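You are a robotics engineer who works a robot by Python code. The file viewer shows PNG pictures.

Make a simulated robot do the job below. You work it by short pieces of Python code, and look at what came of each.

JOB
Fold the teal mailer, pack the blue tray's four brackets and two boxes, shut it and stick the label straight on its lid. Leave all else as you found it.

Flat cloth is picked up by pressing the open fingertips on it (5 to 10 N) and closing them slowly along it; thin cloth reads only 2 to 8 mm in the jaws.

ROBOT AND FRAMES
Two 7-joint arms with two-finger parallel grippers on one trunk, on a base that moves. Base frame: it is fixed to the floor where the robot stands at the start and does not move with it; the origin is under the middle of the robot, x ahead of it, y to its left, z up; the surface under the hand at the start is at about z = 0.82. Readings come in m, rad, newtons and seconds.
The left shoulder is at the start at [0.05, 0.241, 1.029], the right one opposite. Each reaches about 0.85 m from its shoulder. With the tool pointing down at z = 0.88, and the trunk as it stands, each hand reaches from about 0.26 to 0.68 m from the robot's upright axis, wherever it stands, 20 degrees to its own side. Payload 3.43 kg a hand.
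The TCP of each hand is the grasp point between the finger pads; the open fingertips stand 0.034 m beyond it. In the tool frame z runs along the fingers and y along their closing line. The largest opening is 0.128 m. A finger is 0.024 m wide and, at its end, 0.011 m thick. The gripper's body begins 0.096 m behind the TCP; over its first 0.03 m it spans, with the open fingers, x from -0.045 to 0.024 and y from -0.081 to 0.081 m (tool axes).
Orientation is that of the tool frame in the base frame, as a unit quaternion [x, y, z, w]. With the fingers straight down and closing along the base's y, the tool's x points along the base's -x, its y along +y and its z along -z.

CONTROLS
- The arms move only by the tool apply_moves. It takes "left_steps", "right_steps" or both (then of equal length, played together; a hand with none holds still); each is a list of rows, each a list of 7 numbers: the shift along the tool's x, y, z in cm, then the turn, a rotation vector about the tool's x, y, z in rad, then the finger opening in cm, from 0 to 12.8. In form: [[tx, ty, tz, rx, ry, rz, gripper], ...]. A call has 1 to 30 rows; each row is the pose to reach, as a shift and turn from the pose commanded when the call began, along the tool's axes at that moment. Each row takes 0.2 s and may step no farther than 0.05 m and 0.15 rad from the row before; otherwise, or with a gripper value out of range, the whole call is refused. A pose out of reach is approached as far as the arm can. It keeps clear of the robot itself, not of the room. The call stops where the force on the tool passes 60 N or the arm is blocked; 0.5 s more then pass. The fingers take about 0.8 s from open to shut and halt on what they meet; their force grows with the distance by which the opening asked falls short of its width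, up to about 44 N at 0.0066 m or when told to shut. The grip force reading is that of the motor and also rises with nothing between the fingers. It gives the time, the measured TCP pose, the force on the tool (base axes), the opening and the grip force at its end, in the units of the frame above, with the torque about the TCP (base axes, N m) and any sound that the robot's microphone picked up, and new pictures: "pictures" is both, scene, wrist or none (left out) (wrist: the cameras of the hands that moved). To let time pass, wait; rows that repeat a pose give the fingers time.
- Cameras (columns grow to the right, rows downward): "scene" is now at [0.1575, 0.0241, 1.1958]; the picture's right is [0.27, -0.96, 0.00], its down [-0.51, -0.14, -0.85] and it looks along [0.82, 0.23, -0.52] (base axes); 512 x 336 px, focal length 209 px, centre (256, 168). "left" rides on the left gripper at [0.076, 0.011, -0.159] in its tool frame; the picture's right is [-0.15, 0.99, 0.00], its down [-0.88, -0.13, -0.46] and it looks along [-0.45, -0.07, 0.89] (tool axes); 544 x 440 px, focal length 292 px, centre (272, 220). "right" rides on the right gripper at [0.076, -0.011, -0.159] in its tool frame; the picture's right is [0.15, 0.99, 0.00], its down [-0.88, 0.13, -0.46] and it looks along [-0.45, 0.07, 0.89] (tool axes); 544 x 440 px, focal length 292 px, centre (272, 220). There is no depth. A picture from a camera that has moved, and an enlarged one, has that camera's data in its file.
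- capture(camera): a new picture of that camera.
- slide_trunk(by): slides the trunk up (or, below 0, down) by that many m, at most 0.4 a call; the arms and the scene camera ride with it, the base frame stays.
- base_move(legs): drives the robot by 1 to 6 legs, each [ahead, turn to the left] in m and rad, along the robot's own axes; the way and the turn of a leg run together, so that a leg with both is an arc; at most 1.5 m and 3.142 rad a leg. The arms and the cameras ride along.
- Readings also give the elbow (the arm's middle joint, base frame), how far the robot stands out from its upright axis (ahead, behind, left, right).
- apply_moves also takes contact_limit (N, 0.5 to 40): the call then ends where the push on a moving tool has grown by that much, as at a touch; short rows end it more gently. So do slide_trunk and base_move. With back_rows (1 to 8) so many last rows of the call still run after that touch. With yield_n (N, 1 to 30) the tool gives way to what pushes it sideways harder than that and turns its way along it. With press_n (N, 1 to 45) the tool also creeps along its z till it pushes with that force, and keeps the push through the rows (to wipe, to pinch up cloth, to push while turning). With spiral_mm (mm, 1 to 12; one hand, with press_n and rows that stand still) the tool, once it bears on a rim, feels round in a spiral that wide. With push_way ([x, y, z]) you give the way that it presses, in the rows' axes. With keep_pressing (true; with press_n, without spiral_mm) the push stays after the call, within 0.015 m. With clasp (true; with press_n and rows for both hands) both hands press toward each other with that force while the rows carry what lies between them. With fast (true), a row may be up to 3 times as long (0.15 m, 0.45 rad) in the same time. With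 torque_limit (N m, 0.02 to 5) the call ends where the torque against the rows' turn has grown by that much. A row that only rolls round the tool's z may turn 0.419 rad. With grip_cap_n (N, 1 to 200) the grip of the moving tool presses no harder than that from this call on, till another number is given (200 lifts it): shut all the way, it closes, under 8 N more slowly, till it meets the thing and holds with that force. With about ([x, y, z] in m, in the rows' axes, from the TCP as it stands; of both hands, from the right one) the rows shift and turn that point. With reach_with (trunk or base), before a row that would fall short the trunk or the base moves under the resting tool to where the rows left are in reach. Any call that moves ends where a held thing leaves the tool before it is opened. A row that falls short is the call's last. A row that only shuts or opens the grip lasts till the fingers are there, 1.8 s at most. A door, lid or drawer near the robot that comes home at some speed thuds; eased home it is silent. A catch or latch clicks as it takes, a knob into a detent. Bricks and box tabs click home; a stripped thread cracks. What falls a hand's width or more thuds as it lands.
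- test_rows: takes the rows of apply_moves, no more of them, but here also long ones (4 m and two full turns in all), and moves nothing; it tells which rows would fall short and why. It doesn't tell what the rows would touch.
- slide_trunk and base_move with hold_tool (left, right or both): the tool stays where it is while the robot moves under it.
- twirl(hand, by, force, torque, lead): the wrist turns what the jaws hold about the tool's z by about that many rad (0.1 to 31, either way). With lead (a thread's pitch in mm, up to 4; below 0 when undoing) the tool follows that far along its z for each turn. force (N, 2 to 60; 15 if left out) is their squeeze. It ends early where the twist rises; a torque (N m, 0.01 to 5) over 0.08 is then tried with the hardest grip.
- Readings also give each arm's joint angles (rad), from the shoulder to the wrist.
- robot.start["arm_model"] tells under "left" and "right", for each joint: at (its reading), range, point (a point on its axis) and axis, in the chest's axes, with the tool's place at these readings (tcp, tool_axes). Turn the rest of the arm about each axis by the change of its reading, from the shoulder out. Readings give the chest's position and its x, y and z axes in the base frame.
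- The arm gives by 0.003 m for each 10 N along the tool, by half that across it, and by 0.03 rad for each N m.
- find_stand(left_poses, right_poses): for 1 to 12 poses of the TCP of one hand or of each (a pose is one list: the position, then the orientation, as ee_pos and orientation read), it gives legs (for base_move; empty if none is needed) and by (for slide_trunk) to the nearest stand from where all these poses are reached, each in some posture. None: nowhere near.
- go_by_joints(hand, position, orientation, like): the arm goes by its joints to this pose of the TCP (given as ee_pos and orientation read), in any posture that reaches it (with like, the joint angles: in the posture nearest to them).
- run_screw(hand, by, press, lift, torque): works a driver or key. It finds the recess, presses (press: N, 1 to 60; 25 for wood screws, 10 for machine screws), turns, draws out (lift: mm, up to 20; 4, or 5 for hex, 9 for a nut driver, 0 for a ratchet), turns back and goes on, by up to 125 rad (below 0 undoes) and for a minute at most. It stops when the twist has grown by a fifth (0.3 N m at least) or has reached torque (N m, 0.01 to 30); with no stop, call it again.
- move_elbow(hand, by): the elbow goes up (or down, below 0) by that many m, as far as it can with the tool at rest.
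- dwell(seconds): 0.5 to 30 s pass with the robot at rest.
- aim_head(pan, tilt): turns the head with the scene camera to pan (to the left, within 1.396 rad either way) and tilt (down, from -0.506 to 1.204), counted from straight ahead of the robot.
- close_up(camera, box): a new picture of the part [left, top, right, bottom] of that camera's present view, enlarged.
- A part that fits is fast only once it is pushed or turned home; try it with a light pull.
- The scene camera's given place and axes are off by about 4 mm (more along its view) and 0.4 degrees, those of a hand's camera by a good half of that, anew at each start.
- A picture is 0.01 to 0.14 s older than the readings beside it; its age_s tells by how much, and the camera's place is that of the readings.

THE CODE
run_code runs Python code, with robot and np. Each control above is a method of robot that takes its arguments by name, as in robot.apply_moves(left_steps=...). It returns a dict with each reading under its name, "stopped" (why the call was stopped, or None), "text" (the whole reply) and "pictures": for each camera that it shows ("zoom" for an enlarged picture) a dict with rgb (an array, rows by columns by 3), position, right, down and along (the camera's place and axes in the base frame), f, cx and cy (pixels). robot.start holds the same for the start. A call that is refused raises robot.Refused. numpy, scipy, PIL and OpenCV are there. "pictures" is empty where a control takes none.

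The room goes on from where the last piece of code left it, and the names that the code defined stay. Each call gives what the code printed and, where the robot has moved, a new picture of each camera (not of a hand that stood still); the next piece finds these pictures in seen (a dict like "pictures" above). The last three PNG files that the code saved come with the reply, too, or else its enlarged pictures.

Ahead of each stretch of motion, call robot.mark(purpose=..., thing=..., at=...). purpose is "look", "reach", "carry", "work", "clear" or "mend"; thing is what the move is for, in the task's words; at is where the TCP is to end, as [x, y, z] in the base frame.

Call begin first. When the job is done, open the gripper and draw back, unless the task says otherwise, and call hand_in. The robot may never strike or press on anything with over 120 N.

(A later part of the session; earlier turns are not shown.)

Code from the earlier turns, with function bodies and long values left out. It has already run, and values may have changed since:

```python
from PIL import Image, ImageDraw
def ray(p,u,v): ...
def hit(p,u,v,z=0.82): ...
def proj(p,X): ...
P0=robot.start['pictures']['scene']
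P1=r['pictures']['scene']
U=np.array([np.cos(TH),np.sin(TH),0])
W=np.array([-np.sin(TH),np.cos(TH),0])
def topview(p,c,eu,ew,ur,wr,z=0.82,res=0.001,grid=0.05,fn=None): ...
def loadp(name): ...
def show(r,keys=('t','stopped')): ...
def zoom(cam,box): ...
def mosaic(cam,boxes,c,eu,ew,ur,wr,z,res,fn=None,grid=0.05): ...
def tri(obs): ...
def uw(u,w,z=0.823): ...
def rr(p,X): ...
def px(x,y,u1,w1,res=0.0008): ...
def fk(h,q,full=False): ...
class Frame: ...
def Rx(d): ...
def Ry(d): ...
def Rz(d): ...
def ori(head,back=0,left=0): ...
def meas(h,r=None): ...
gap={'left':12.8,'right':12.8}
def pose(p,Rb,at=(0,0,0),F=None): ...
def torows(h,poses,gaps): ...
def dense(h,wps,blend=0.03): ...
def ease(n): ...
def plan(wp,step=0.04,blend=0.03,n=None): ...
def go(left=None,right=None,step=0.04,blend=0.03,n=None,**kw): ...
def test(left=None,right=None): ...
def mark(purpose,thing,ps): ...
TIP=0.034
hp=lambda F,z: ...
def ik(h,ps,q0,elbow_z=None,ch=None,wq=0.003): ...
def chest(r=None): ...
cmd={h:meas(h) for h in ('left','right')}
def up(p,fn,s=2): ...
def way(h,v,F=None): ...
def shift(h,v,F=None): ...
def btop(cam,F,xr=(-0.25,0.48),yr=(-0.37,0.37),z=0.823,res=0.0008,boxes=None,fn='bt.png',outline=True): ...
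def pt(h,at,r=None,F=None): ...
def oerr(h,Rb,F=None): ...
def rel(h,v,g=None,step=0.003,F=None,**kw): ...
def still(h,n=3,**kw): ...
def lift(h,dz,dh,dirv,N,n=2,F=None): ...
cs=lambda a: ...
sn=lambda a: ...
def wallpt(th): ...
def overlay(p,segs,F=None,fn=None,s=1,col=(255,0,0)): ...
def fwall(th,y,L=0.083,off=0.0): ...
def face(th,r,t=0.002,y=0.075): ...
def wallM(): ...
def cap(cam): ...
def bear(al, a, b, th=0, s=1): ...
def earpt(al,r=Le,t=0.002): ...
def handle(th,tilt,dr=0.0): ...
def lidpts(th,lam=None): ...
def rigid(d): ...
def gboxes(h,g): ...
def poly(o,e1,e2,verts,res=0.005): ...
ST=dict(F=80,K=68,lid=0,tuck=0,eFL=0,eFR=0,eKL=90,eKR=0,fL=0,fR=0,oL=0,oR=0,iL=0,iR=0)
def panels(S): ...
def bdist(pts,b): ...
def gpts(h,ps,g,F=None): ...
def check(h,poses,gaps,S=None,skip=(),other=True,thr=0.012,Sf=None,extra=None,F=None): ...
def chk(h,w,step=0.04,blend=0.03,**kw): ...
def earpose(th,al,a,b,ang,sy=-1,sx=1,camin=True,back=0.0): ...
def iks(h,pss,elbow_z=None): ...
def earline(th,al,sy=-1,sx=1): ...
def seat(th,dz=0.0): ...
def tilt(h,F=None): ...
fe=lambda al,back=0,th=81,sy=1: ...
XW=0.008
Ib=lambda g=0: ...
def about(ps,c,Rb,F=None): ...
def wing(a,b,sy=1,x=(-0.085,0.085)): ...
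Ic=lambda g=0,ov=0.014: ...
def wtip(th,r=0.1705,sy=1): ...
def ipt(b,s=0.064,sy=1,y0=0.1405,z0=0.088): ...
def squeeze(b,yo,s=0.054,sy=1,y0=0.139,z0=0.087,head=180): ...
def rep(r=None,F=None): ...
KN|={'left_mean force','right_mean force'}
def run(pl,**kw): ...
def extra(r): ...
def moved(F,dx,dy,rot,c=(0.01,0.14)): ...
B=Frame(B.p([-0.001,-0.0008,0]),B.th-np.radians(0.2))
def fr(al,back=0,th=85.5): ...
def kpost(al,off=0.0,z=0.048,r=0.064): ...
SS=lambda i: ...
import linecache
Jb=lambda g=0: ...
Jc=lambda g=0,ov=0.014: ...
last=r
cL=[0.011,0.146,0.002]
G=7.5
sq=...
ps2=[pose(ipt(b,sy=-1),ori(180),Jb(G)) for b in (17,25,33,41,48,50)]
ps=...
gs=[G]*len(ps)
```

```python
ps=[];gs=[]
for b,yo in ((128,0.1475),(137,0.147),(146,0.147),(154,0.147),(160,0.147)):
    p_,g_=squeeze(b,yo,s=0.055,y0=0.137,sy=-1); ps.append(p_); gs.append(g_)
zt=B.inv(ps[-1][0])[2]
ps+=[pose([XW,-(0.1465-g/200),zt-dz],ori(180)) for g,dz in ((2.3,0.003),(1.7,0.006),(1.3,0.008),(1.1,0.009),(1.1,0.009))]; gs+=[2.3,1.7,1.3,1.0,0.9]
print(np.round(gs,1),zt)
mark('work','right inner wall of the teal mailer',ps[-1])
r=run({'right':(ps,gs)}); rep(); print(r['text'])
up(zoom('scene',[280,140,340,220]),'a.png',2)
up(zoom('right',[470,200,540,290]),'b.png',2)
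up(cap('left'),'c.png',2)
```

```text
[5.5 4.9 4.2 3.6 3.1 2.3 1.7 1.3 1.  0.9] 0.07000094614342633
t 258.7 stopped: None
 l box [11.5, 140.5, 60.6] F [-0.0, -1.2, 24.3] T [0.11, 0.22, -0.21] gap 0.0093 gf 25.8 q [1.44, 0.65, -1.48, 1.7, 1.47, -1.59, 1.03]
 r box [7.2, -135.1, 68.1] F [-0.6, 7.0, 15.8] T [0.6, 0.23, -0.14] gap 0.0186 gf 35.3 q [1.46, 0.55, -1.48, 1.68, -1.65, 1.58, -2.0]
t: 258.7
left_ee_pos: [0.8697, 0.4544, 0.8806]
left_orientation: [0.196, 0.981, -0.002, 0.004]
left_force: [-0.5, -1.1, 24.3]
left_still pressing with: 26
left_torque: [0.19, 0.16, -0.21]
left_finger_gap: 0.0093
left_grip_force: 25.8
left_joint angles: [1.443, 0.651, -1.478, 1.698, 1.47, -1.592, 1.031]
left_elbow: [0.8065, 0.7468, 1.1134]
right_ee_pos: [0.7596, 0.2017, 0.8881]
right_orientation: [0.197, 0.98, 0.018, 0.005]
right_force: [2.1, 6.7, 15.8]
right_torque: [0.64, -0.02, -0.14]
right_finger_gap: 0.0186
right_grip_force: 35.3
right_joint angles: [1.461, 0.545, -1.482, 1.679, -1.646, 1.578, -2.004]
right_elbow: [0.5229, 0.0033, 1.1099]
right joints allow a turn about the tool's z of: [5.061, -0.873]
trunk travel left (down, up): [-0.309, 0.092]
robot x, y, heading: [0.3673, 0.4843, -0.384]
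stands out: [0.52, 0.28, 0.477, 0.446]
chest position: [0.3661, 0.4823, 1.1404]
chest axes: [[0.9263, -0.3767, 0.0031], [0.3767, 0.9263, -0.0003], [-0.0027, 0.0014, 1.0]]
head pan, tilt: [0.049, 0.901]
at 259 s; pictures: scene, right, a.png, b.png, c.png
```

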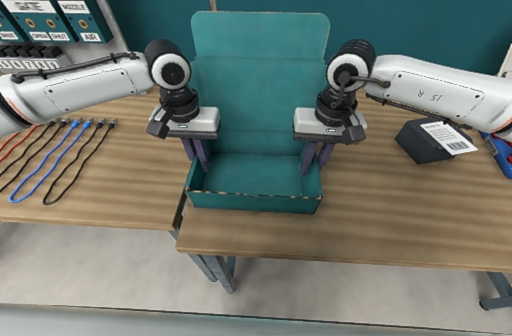

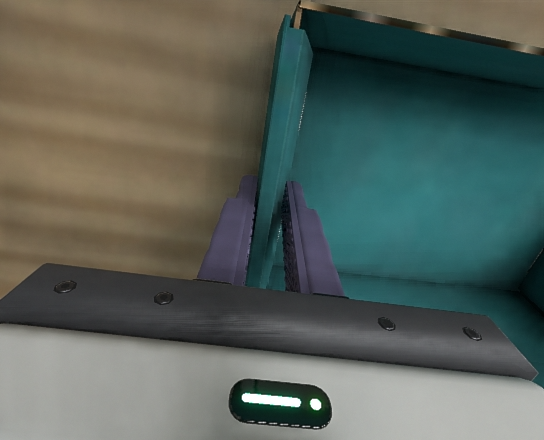

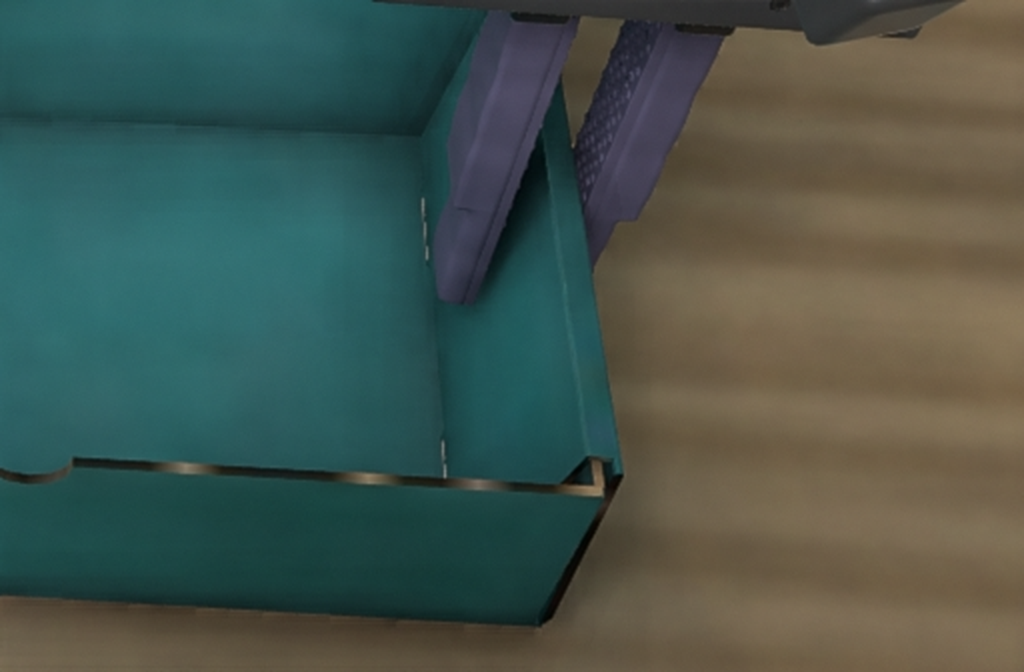

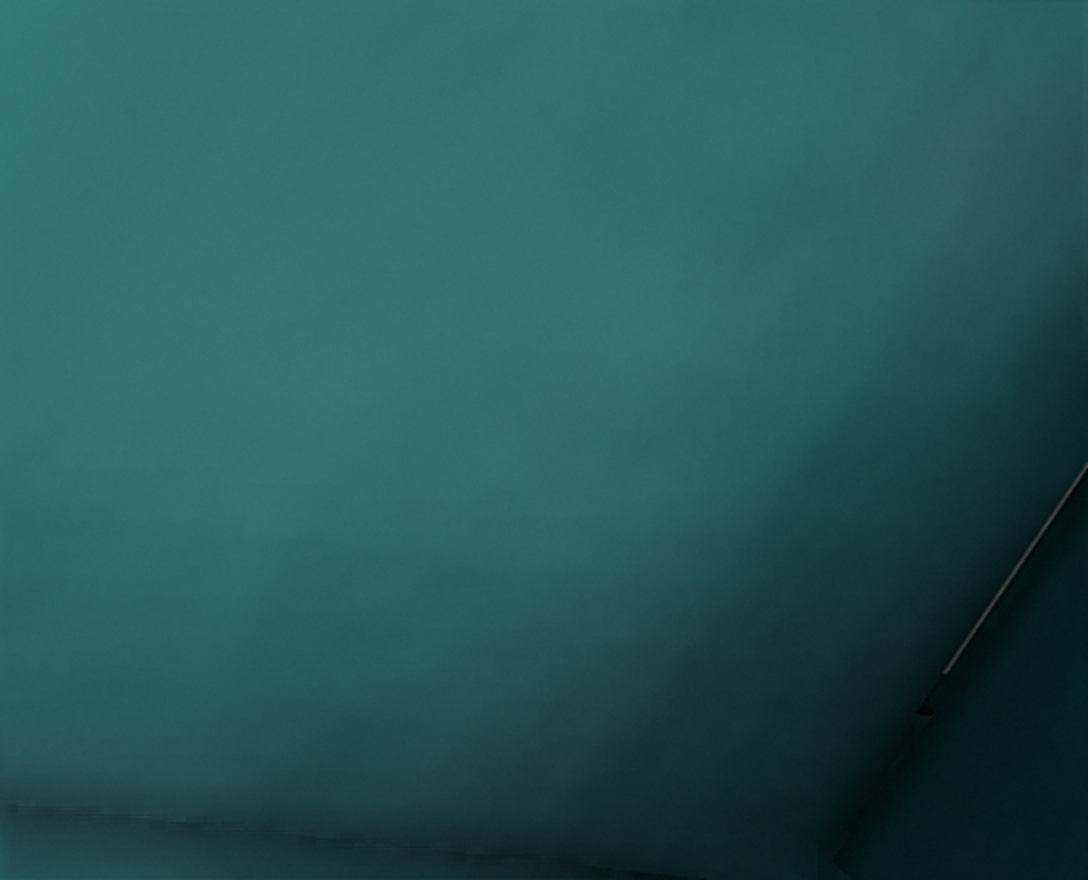

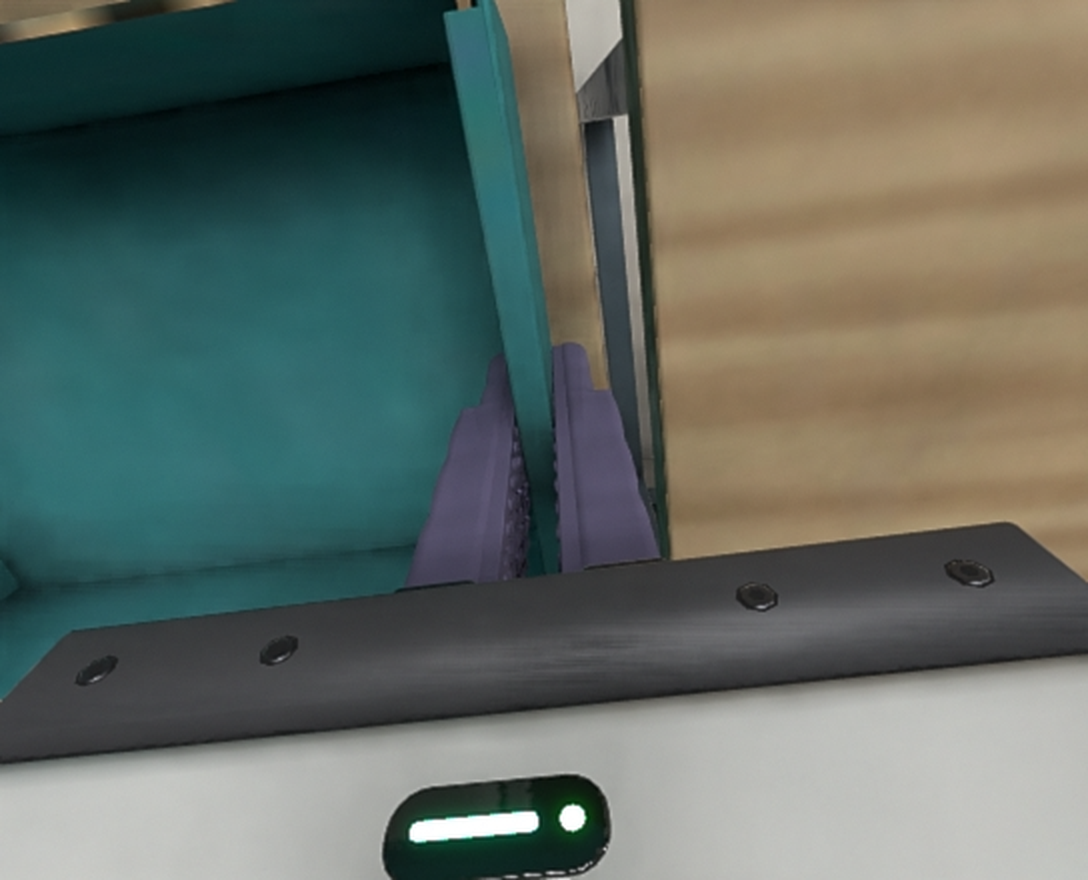

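```python
up(zoom('right',[270,70,330,150]),'a.png',1)
ps=[pose([XW,-y,z],ori(180)) for y,z in ((0.1395,0.066),(0.140,0.069),(0.1405,0.070),(0.141,0.070),(0.141,0.070))]
r=run({'right':(ps,[0.9]*5)}); rep()
up(zoom('right',[270,70,330,150]),'b.png',1)
up(zoom('scene',[280,140,340,220]),'c.png',2)
```

```text
t 260.6 stopped: stopped in row 5 (right hand): the held thing left the tool; the commanded pose is now the measured one
 l box [11.6, 140.0, 60.6] F [-1.5, 0.8, 25.3] T [0.07, 0.02, -0.16] gap 0.0093 gf 25.9 q [1.44, 0.65, -1.48, 1.7, 1.47, -1.59, 1.03]
 r box [7.8, -140.2, 68.1] F [1.9, 1.4, 0.9] T [-0.04, 0.02, 0.0] gap 0.0094 gf 2.7 q [1.47, 0.53, -1.49, 1.67, -1.65, 1.61, -1.99]
at 261 s; pictures: scene, right, a.png, b.png, c.png
```

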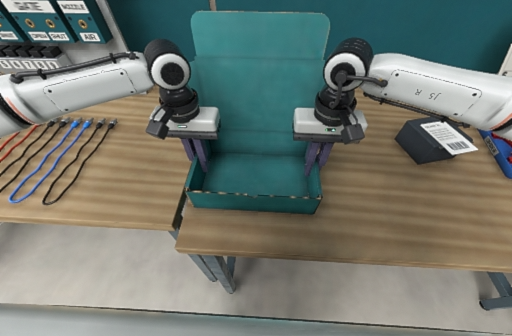

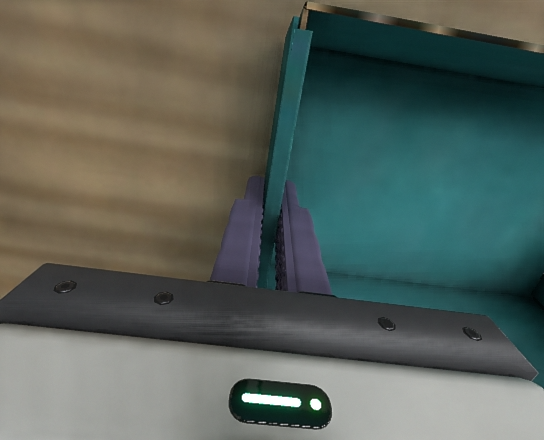

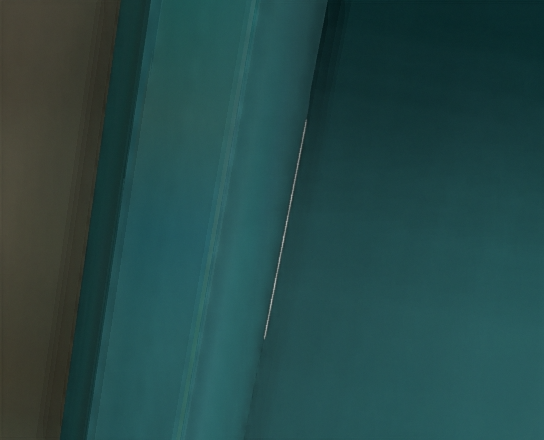

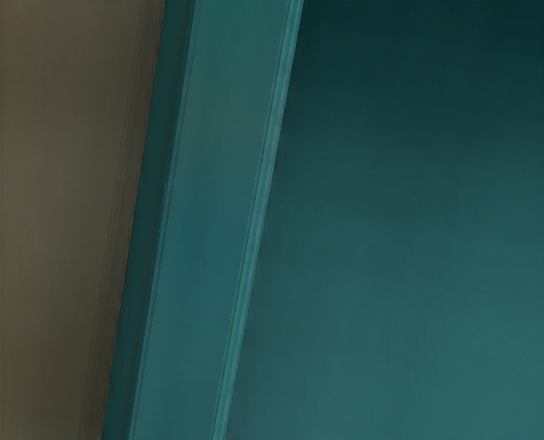

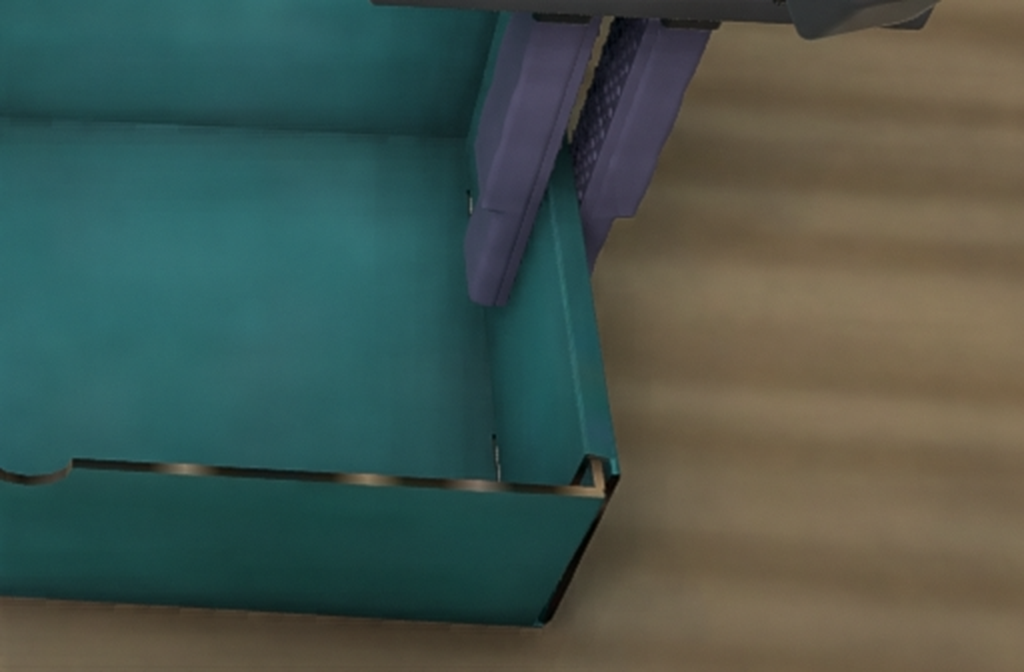

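```python
print(last['text'][:300]); print([k for k in last if k not in KN])
cmd['right']=meas('right')
up(zoom('scene',[296,175,330,205]),'a.png',2)
up(zoom('scene',[175,170,215,205]),'b.png',2)
up(zoom('right',[270,0,340,60]),'c.png',2)
```

```text
t: 260.6
left_ee_pos: [0.8696, 0.4539, 0.8806]
left_orientation: [0.196, 0.981, -0.002, 0.004]
left_force: [-1.1, 1.3, 25.3]
left_still pressing with: 26
left_torque: [0.07, -0.01, -0.16]
left_finger_gap: 0.0093
left_grip_force: 25.9
left_joint angles: [1.445, 0.653, -1.478, 1.702, 1.47, -1.592, 1.0
['stopped in row 5 (right hand)']
at 261 s; pictures: a.png, b.png, c.png
```

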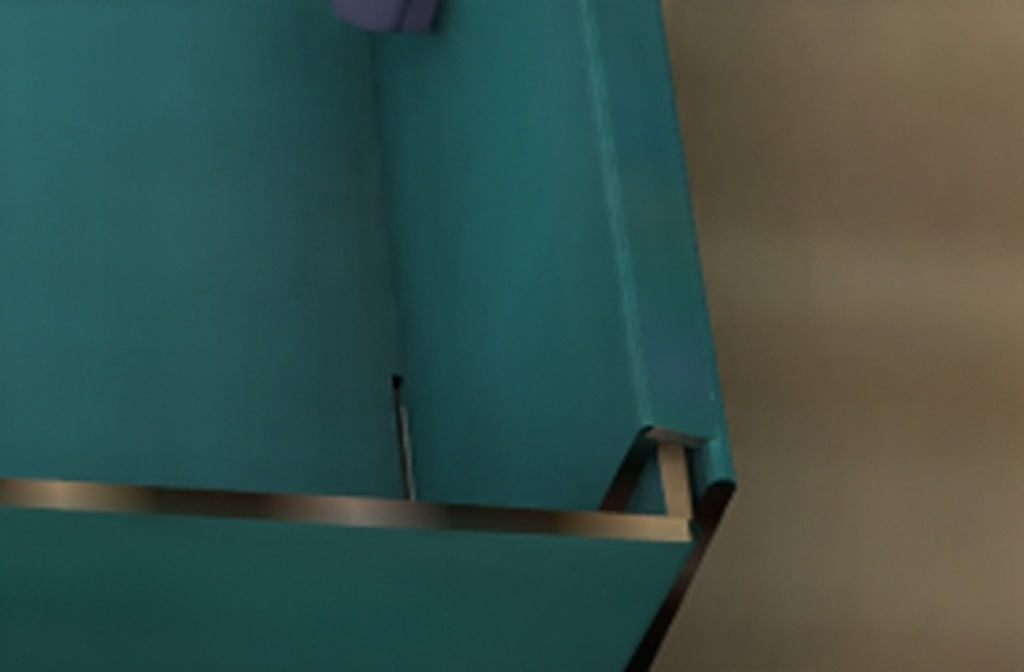

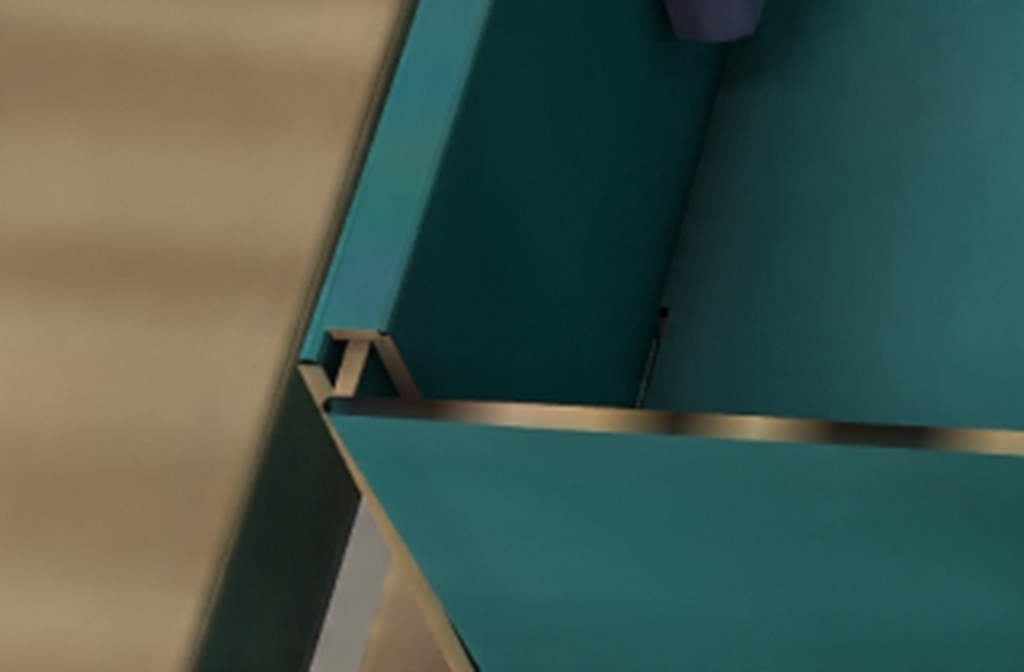

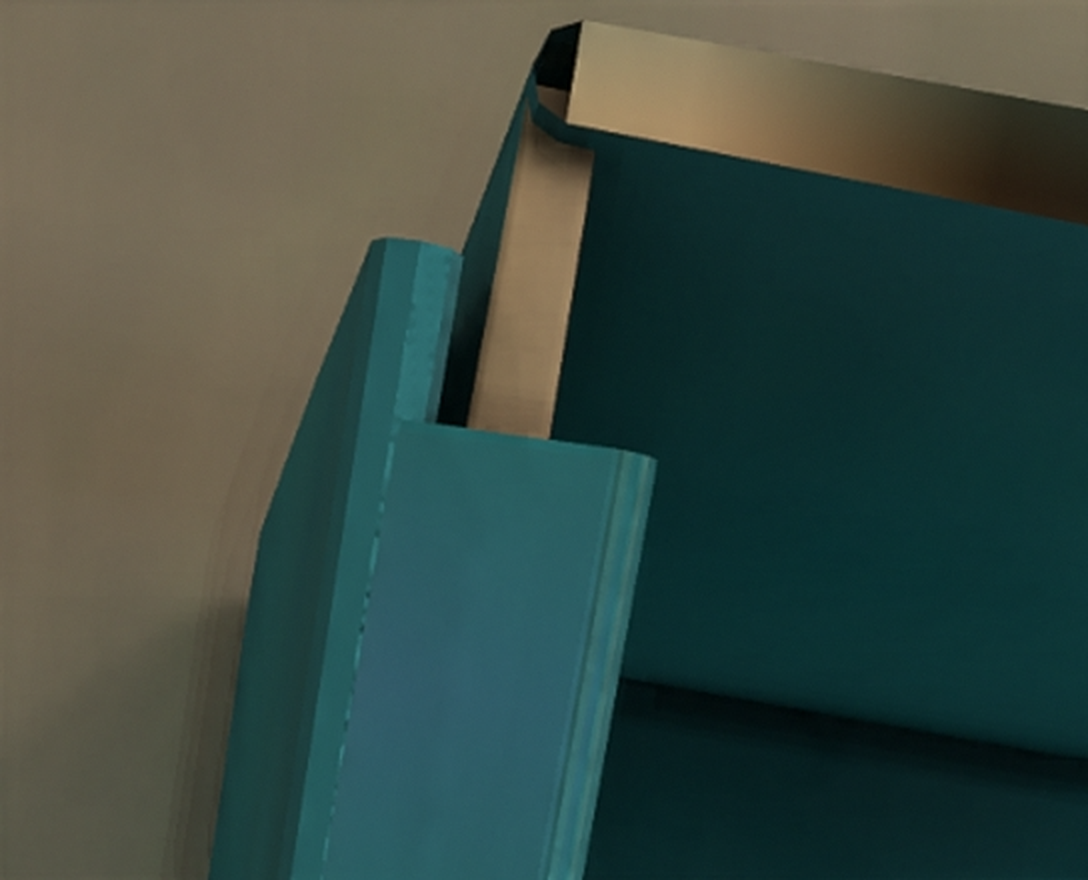

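```python
mark('clear','right inner wall of the teal mailer',pose([XW,-0.141,0.128],ori(180)))
ps=[pose([XW,-0.1405,z],ori(180)) for z in (0.069,0.071,0.073)]
r=run({'right':(ps,[1.5,1.8,1.8])}); rep()
up(zoom('scene',[296,175,330,205]),'a.png',2)
```

```text
t 261.5 stopped: None
 l box [11.6, 140.0, 60.6] F [-1.6, 0.7, 26.2] T [0.08, 0.03, -0.21] gap 0.0093 gf 25.9 q [1.44, 0.65, -1.48, 1.7, 1.47, -1.59, 1.03]
 r box [8.5, -141.4, 72.4] F [-0.2, 0.0, 0.1] T [0.05, 0.02, 0.01] gap 0.0187 gf 0.0 q [1.48, 0.53, -1.48, 1.67, -1.64, 1.62, -2.0]
at 261 s; pictures: scene, right, a.png
```

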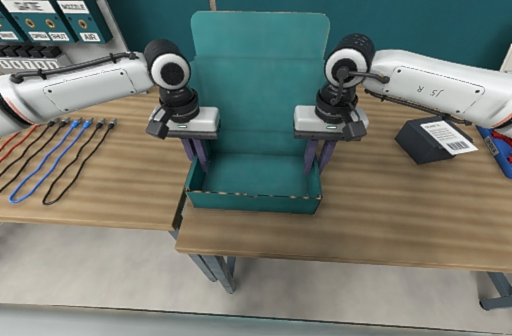

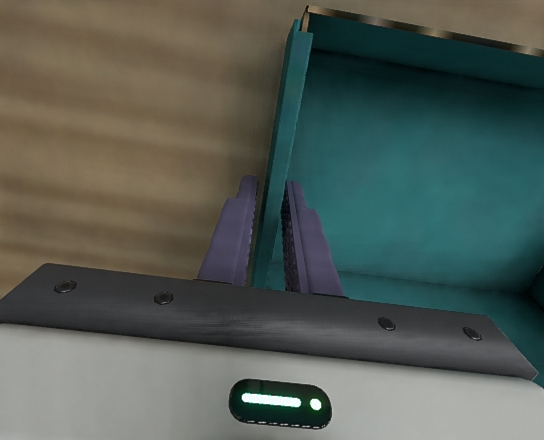

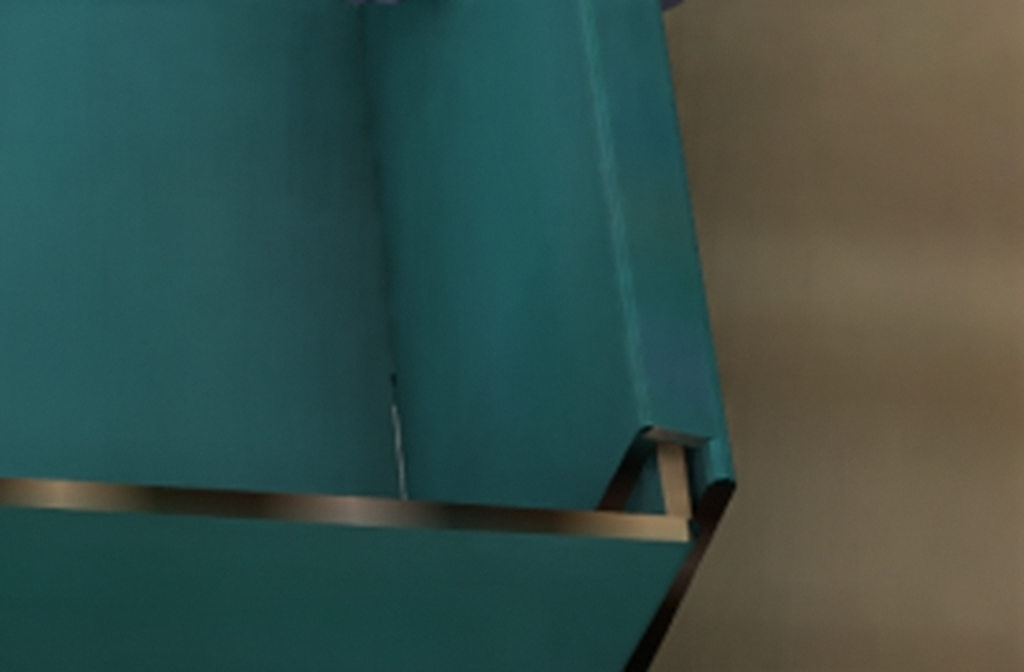

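```python
T0=(0,0,TIP)
w=[(pose([0.004,-0.141,0.094],ori(180),T0),1.7),(pose([0.001,-0.136,0.100],ori(180),T0),0),(pose([0.0,-0.1318,0.094],ori(180),T0),0)]
mark('work','right inner wall of the teal mailer',pose([0.0,-0.1318,0.086],ori(180),T0))
go(right=w,blend=0.004,step=0.02)
rel('right',[0,0,-0.010],step=0.002,contact_limit=3); print(pt('right',T0))
r=still('right',8,press_n=28,push_way=way('right',[0,0,-1]),keep_pressing=True); rep(); print(pt('right',T0)); print([k for k in last if k not in KN])
up(zoom('scene',[296,175,330,205]),'a.png',2)
```

```text
t 262.8 stopped: None
 l box [11.6, 140.0, 60.6] F [-2.3, -0.2, 26.4] T [0.1, 0.06, -0.16] gap 0.0093 gf 26.2 q [1.44, 0.65, -1.48, 1.7, 1.47, -1.59, 1.03]
 r box [-0.3, -130.1, 128.5] F [0.1, -0.6, 0.7] T [-0.01, -0.02, 0.0] gap 0.0000 gf 29.9 q [1.57, 0.5, -1.43, 1.68, -1.56, 1.72, -1.96]
  EXTRA 264.9 heard: click, click
t 264.9 stopped: stopped in row 7 (right hand): the force on the tool changed by as much as was asked; the commanded pose now lies on the row's line, as far along as the tool got
 l box [11.6, 140.0, 60.5] F [-2.1, 0.4, 26.0] T [0.11, 0.07, -0.16] gap 0.0093 gf 25.8 q [1.44, 0.65, -1.48, 1.7, 1.47, -1.59, 1.03]
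 r box [-1.8, -132.2, 120.5] F [0.7, -0.2, 1.7] T [0.05, -0.02, -0.05] gap 0.0000 gf 30.2 q [1.56, 0.51, -1.44, 1.69, -1.57, 1.7, -1.96]
[  -1.8 -132.3   86.5]
t 266.7 stopped: None
 l box [11.6, 140.0, 60.5] F [1.9, 0.6, 26.3] T [0.1, 0.18, -0.22] gap 0.0093 gf 26.9 q [1.44, 0.65, -1.48, 1.69, 1.47, -1.59, 1.03]
 r box [-0.6, -130.9, 118.7] F [-2.4, -2.5, 27.8] T [-0.29, 0.09, 0.01] gap 0.0000 gf 30.2 q [1.55, 0.51, -1.44, 1.69, -1.58, 1.7, -1.95]
[  -0.3 -131.    84.7]
[]
at 267 s; pictures: scene, right, a.png
```

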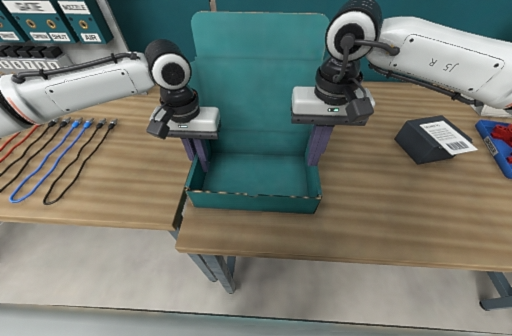

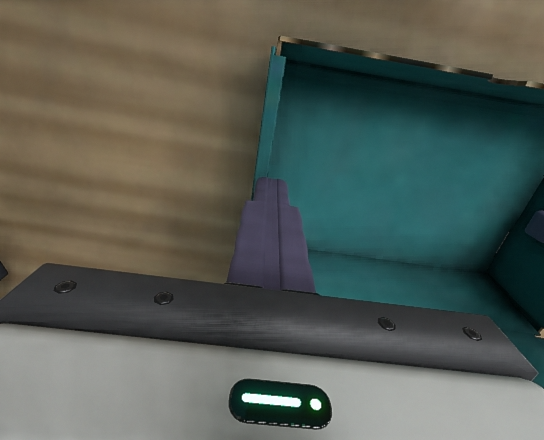

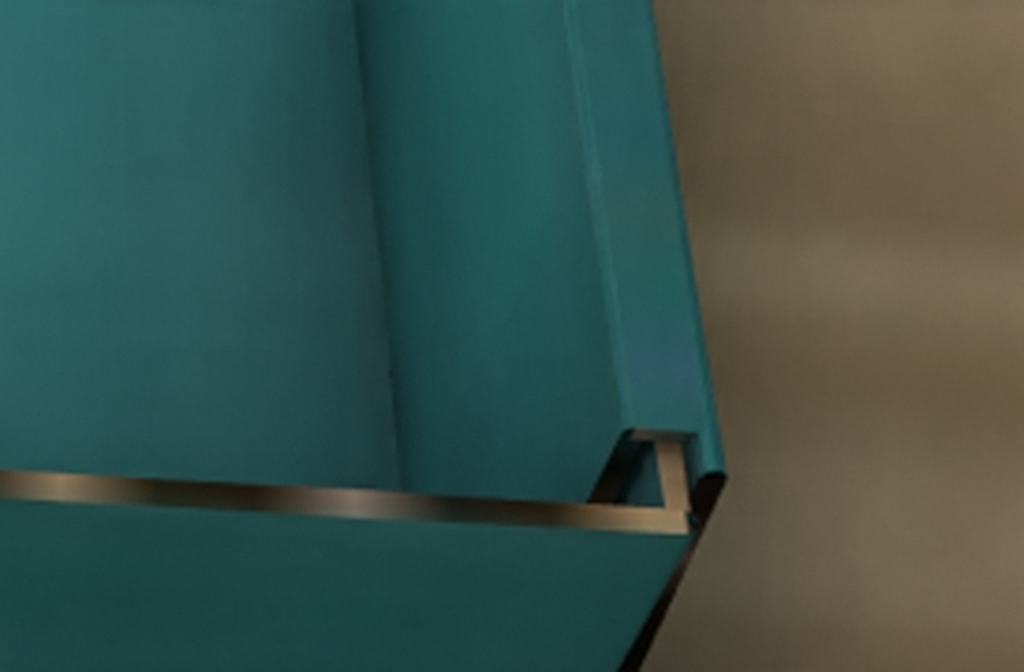

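```python
cmd['right']=meas('right')
mark('clear','right inner wall of the teal mailer',shift('right',[0,0,0.02]))
rel('right',[0,0,0.022],step=0.008); cmd['right']=meas('right'); print(pt('right',T0))
up(zoom('scene',[296,175,330,205]),'a.png',2)
up(zoom('scene',[178,172,212,202]),'b.png',2)
up(zoom('right',[470,200,540,290]),'c.png',2)
```

```text
t 267.8 stopped: None
 l box [11.6, 140.0, 60.5] F [-1.5, 1.8, 23.2] T [0.02, 0.12, -0.17] gap 0.0093 gf 26.0 q [1.44, 0.65, -1.48, 1.7, 1.47, -1.59, 1.03]
 r box [-0.8, -131.0, 127.4] F [0.3, 0.1, 0.5] T [0.01, 0.01, 0.0] gap 0.0000 gf 30.4 q [1.56, 0.51, -1.43, 1.69, -1.56, 1.71, -1.95]
[  -0.8 -131.1   93.4]
at 268 s; pictures: scene, right, a.png, b.png, c.png
```

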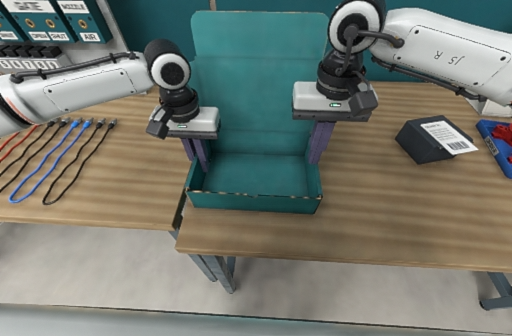

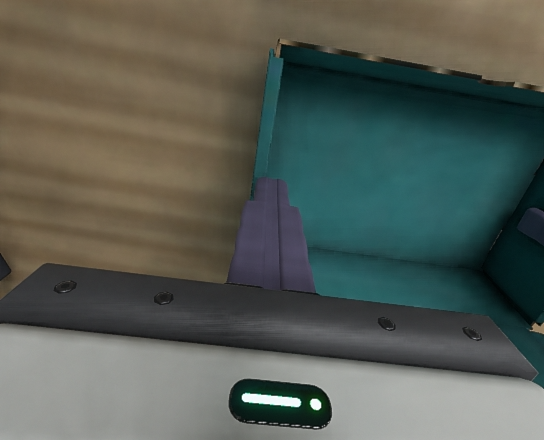

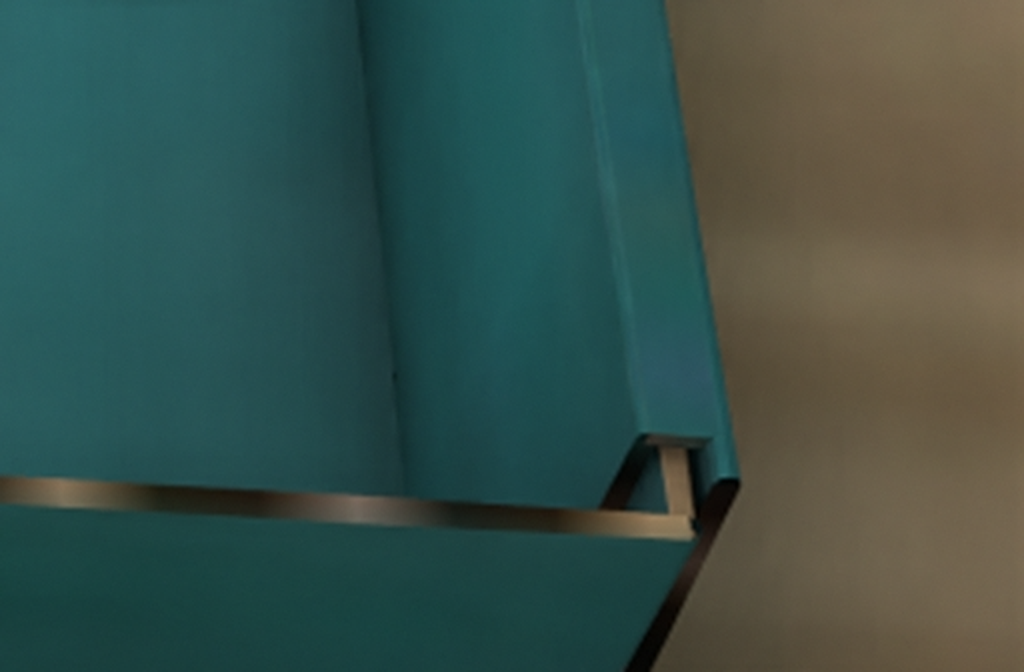

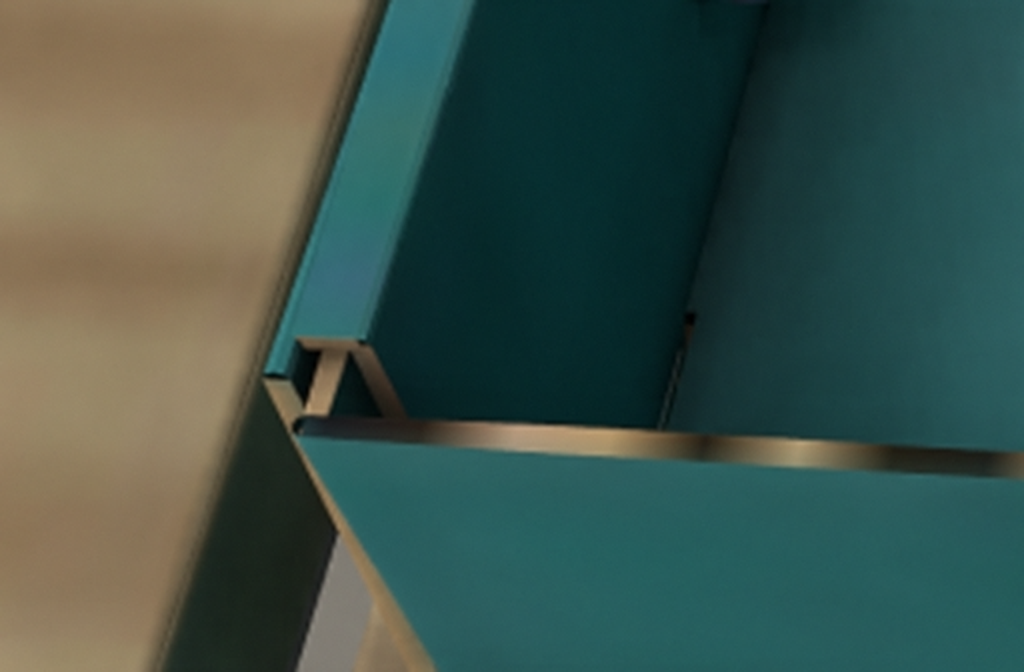

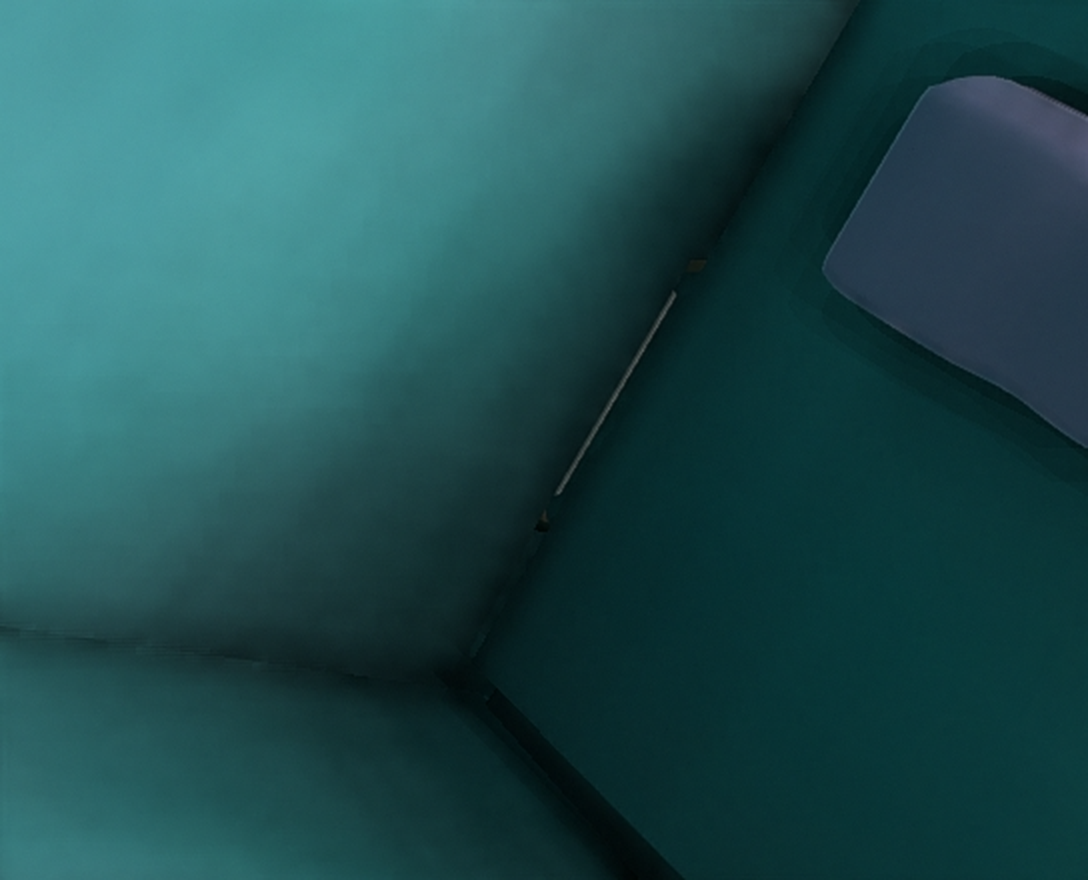

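```python
Z1=zoom('scene',[385,105,495,177]); up(Z1,'a.png',2)
print(type(P0),type(P1)); 
for P in (P0,P1):
    q=P if 'rgb' in P else P['scene']
    print(q['position'],q['along'],q['f'],proj(q,uw(0.75,0.1,0.88)))
import re
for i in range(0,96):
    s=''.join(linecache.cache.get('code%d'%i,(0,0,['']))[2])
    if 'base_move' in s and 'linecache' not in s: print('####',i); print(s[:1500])
```

```text
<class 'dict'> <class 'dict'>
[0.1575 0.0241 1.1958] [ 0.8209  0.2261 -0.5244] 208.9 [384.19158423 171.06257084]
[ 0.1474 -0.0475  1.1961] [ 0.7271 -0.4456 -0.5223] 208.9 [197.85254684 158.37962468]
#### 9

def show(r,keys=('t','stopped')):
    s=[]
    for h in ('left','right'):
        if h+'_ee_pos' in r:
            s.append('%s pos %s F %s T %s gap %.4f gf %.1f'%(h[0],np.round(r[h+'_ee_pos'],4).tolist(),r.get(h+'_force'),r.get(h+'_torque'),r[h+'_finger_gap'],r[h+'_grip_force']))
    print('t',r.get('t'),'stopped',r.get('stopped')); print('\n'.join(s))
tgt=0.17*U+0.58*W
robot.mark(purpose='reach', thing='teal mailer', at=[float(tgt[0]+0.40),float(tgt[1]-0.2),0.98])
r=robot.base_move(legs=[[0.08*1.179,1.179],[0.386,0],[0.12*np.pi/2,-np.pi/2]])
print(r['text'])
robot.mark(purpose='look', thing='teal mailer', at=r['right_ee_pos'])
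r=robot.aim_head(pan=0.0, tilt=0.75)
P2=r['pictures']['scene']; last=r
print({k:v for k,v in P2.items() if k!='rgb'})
at 268 s; pictures: a.png
```

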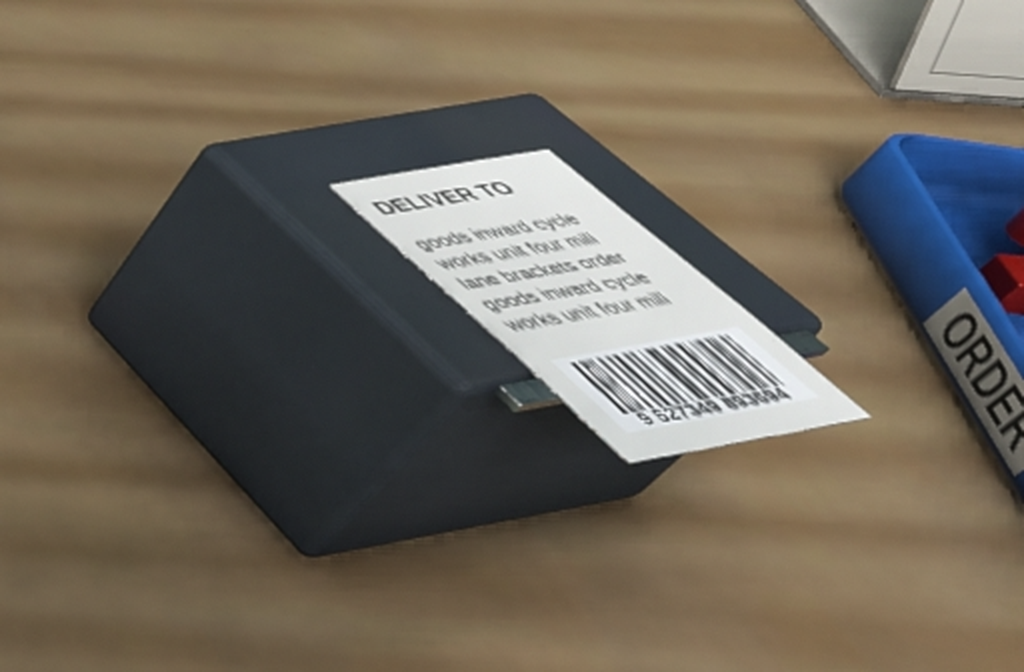

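```python
q1=P1 if 'rgb' in P1 else P1['scene']; q0=P0 if 'rgb' in P0 else P0['scene']
def crop(p,box,s,fn):
    im=Image.fromarray(p['rgb']).crop(box); im=im.resize((im.width*s,im.height*s),Image.LANCZOS); im.save(fn)
crop(q1,(160,125,240,205),10,'a.png')
crop(q0,(345,135,440,215),10,'b.png')
up(q1,'c.png',2)
def touw(p): return np.array([p@U,p@W,p[2]-0.82])
for nm,(a,b) in dict(bl=(89,318),fl=(308,555),fr=(638,494)).items(): print(nm,touw(hit(Z1,a/2,b/2,0.82)).round(4))
```

```text
bl [0.8041 0.1792 0.    ]
fl [ 0.7018  0.15   -0.    ]
fr [0.7324 0.0364 0.    ]
at 268 s; pictures: a.png, b.png, c.png
```

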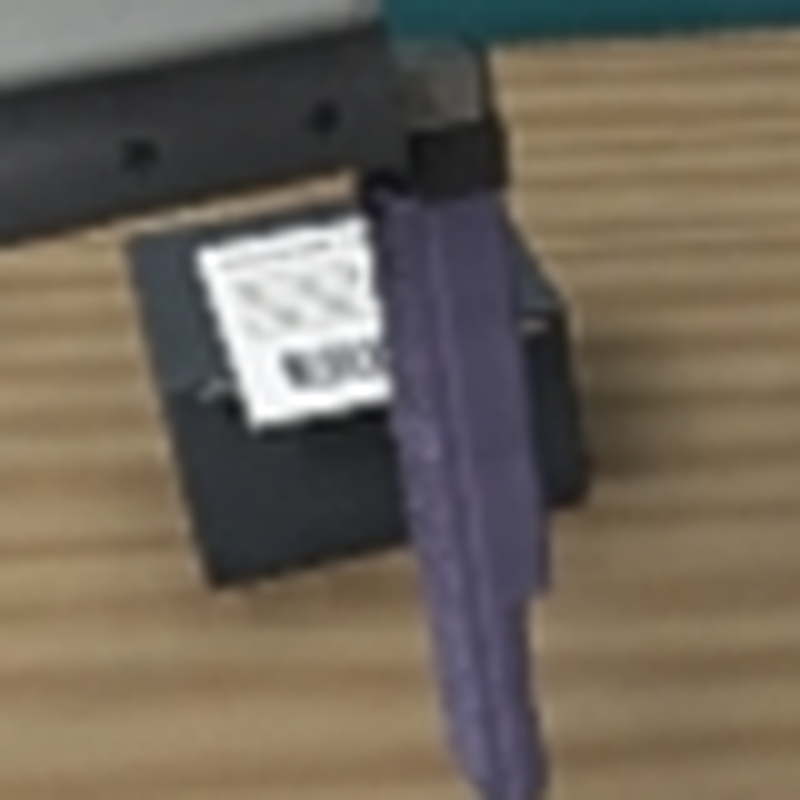

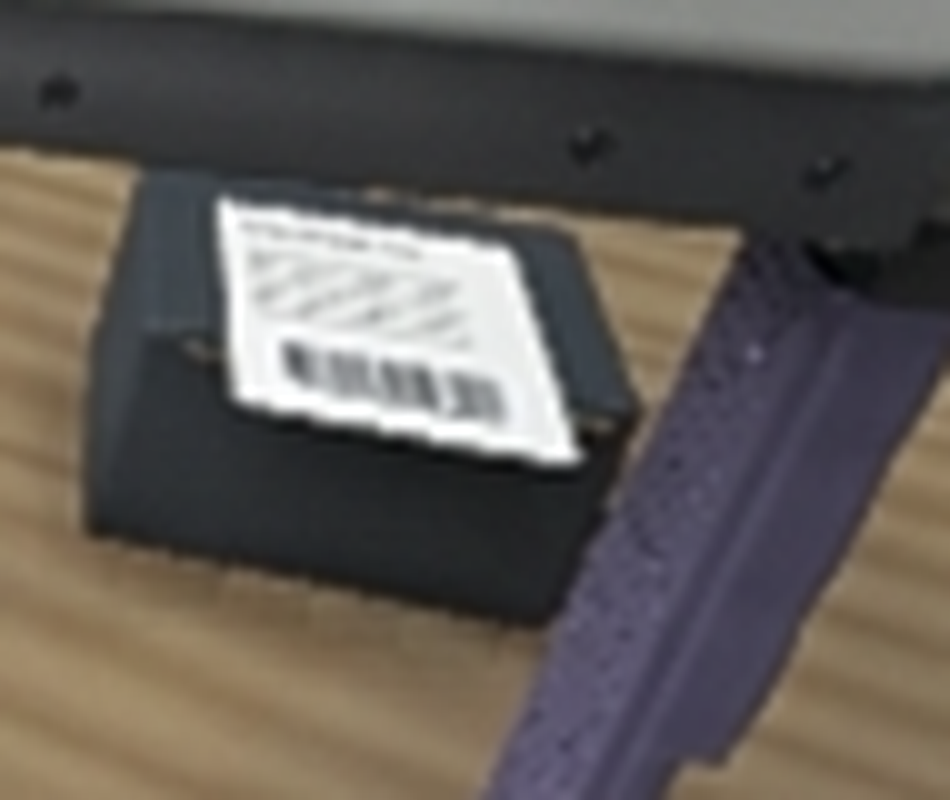

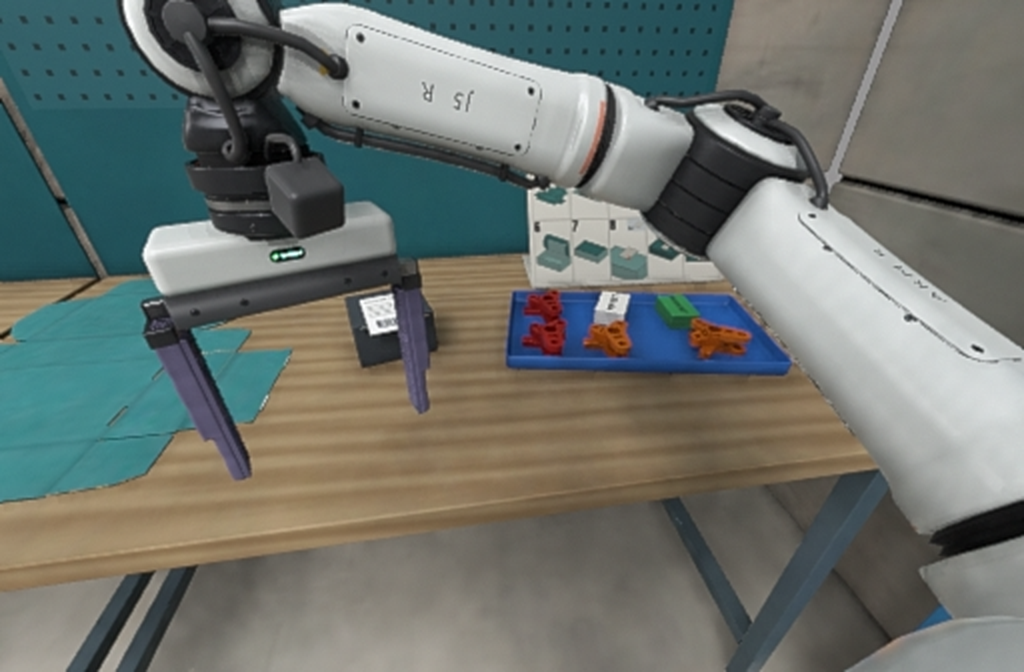

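```python
cz=dict(tl=(330,185),tr=(550,149),br=(872,417),bl=(627,463))
c0=dict(tl=(216,198),tr=(512,243),br=(584,462),bl=(236,403))
LAB={}
for k in cz:
    X,e=tri([(Z1['position'],ray(Z1,cz[k][0]/2,cz[k][1]/2)),(q0['position'],ray(q0,345+c0[k][0]/10,135+c0[k][1]/10))])
    LAB[k]=X; print(k,touw(X).round(4),np.round(e,4))
print(np.linalg.norm(LAB['tl']-LAB['tr']),np.linalg.norm(LAB['bl']-LAB['br']),np.linalg.norm(LAB['tl']-LAB['bl']),np.linalg.norm(LAB['tr']-LAB['br']))
d=touw(LAB['tl']+LAB['tr'])-touw(LAB['bl']+LAB['br']); print(np.degrees(np.arctan2(d[1],d[0])))
print('box',touw(B.o),np.degrees(B.th)+22.3)
```

```text
tl [0.7782 0.1587 0.0803] [0.0005 0.0005]
tr [0.7995 0.0842 0.0803] [0.0011 0.0011]
br [0.6912 0.0525 0.078 ] [0.0006 0.0006]
bl [0.6706 0.1268 0.0769] [0.0003 0.0003]
0.0775403011284389 0.07711562646392883 0.11224584214477633 0.11293050637270793
16.427187135642633
box [0.61989725 0.60998271 0.        ] -0.34999999999999787
at 268 s; pictures: none, as the robot has not moved
```

```python
ST.update(oR=90,iR=180,eFR=90,eKR=90)
HB=(B.inv(meas('left')[0]),B.R.T@meas('left')[1])   # left hand in box frame
print(HB[0])
cmd['left']=meas('left')
gap['left']=0
tl=shift('left',[-0.012,0.012,0.135]); tr=shift('right',[-0.03,-0.05,0.12])
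mark('carry','teal mailer',tl)
r=go(left=[(tl,0)],right=[(tr,3)],step=0.03)
cmd['left']=meas('left'); print(B.inv(cmd['left'][0]),tilt('left'))
print(last['stands out'])
```

```text
[0.01157487 0.14001838 0.0605    ]
t 270.4 stopped: None
 l box [0.1, 152.7, 182.9] F [-0.6, 0.2, -1.2] T [0.2, -0.01, 0.0] gap 0.0093 gf 26.1 q [1.64, 0.67, -1.35, 1.71, 1.66, -1.82, 1.05]
 r box [-31.7, -181.9, 246.4] F [-0.6, -0.8, 1.2] T [0.02, -0.01, 0.03] gap 0.0298 gf 0.0 q [1.91, 0.66, -1.49, 1.75, -1.24, 1.8, -2.0]
[1.14360505e-04 1.52681584e-01 1.82900000e-01] (-0.0, -0.1)
[0.511, 0.28, 0.485, 0.477]
at 270 s; pictures: scene, right, left
```

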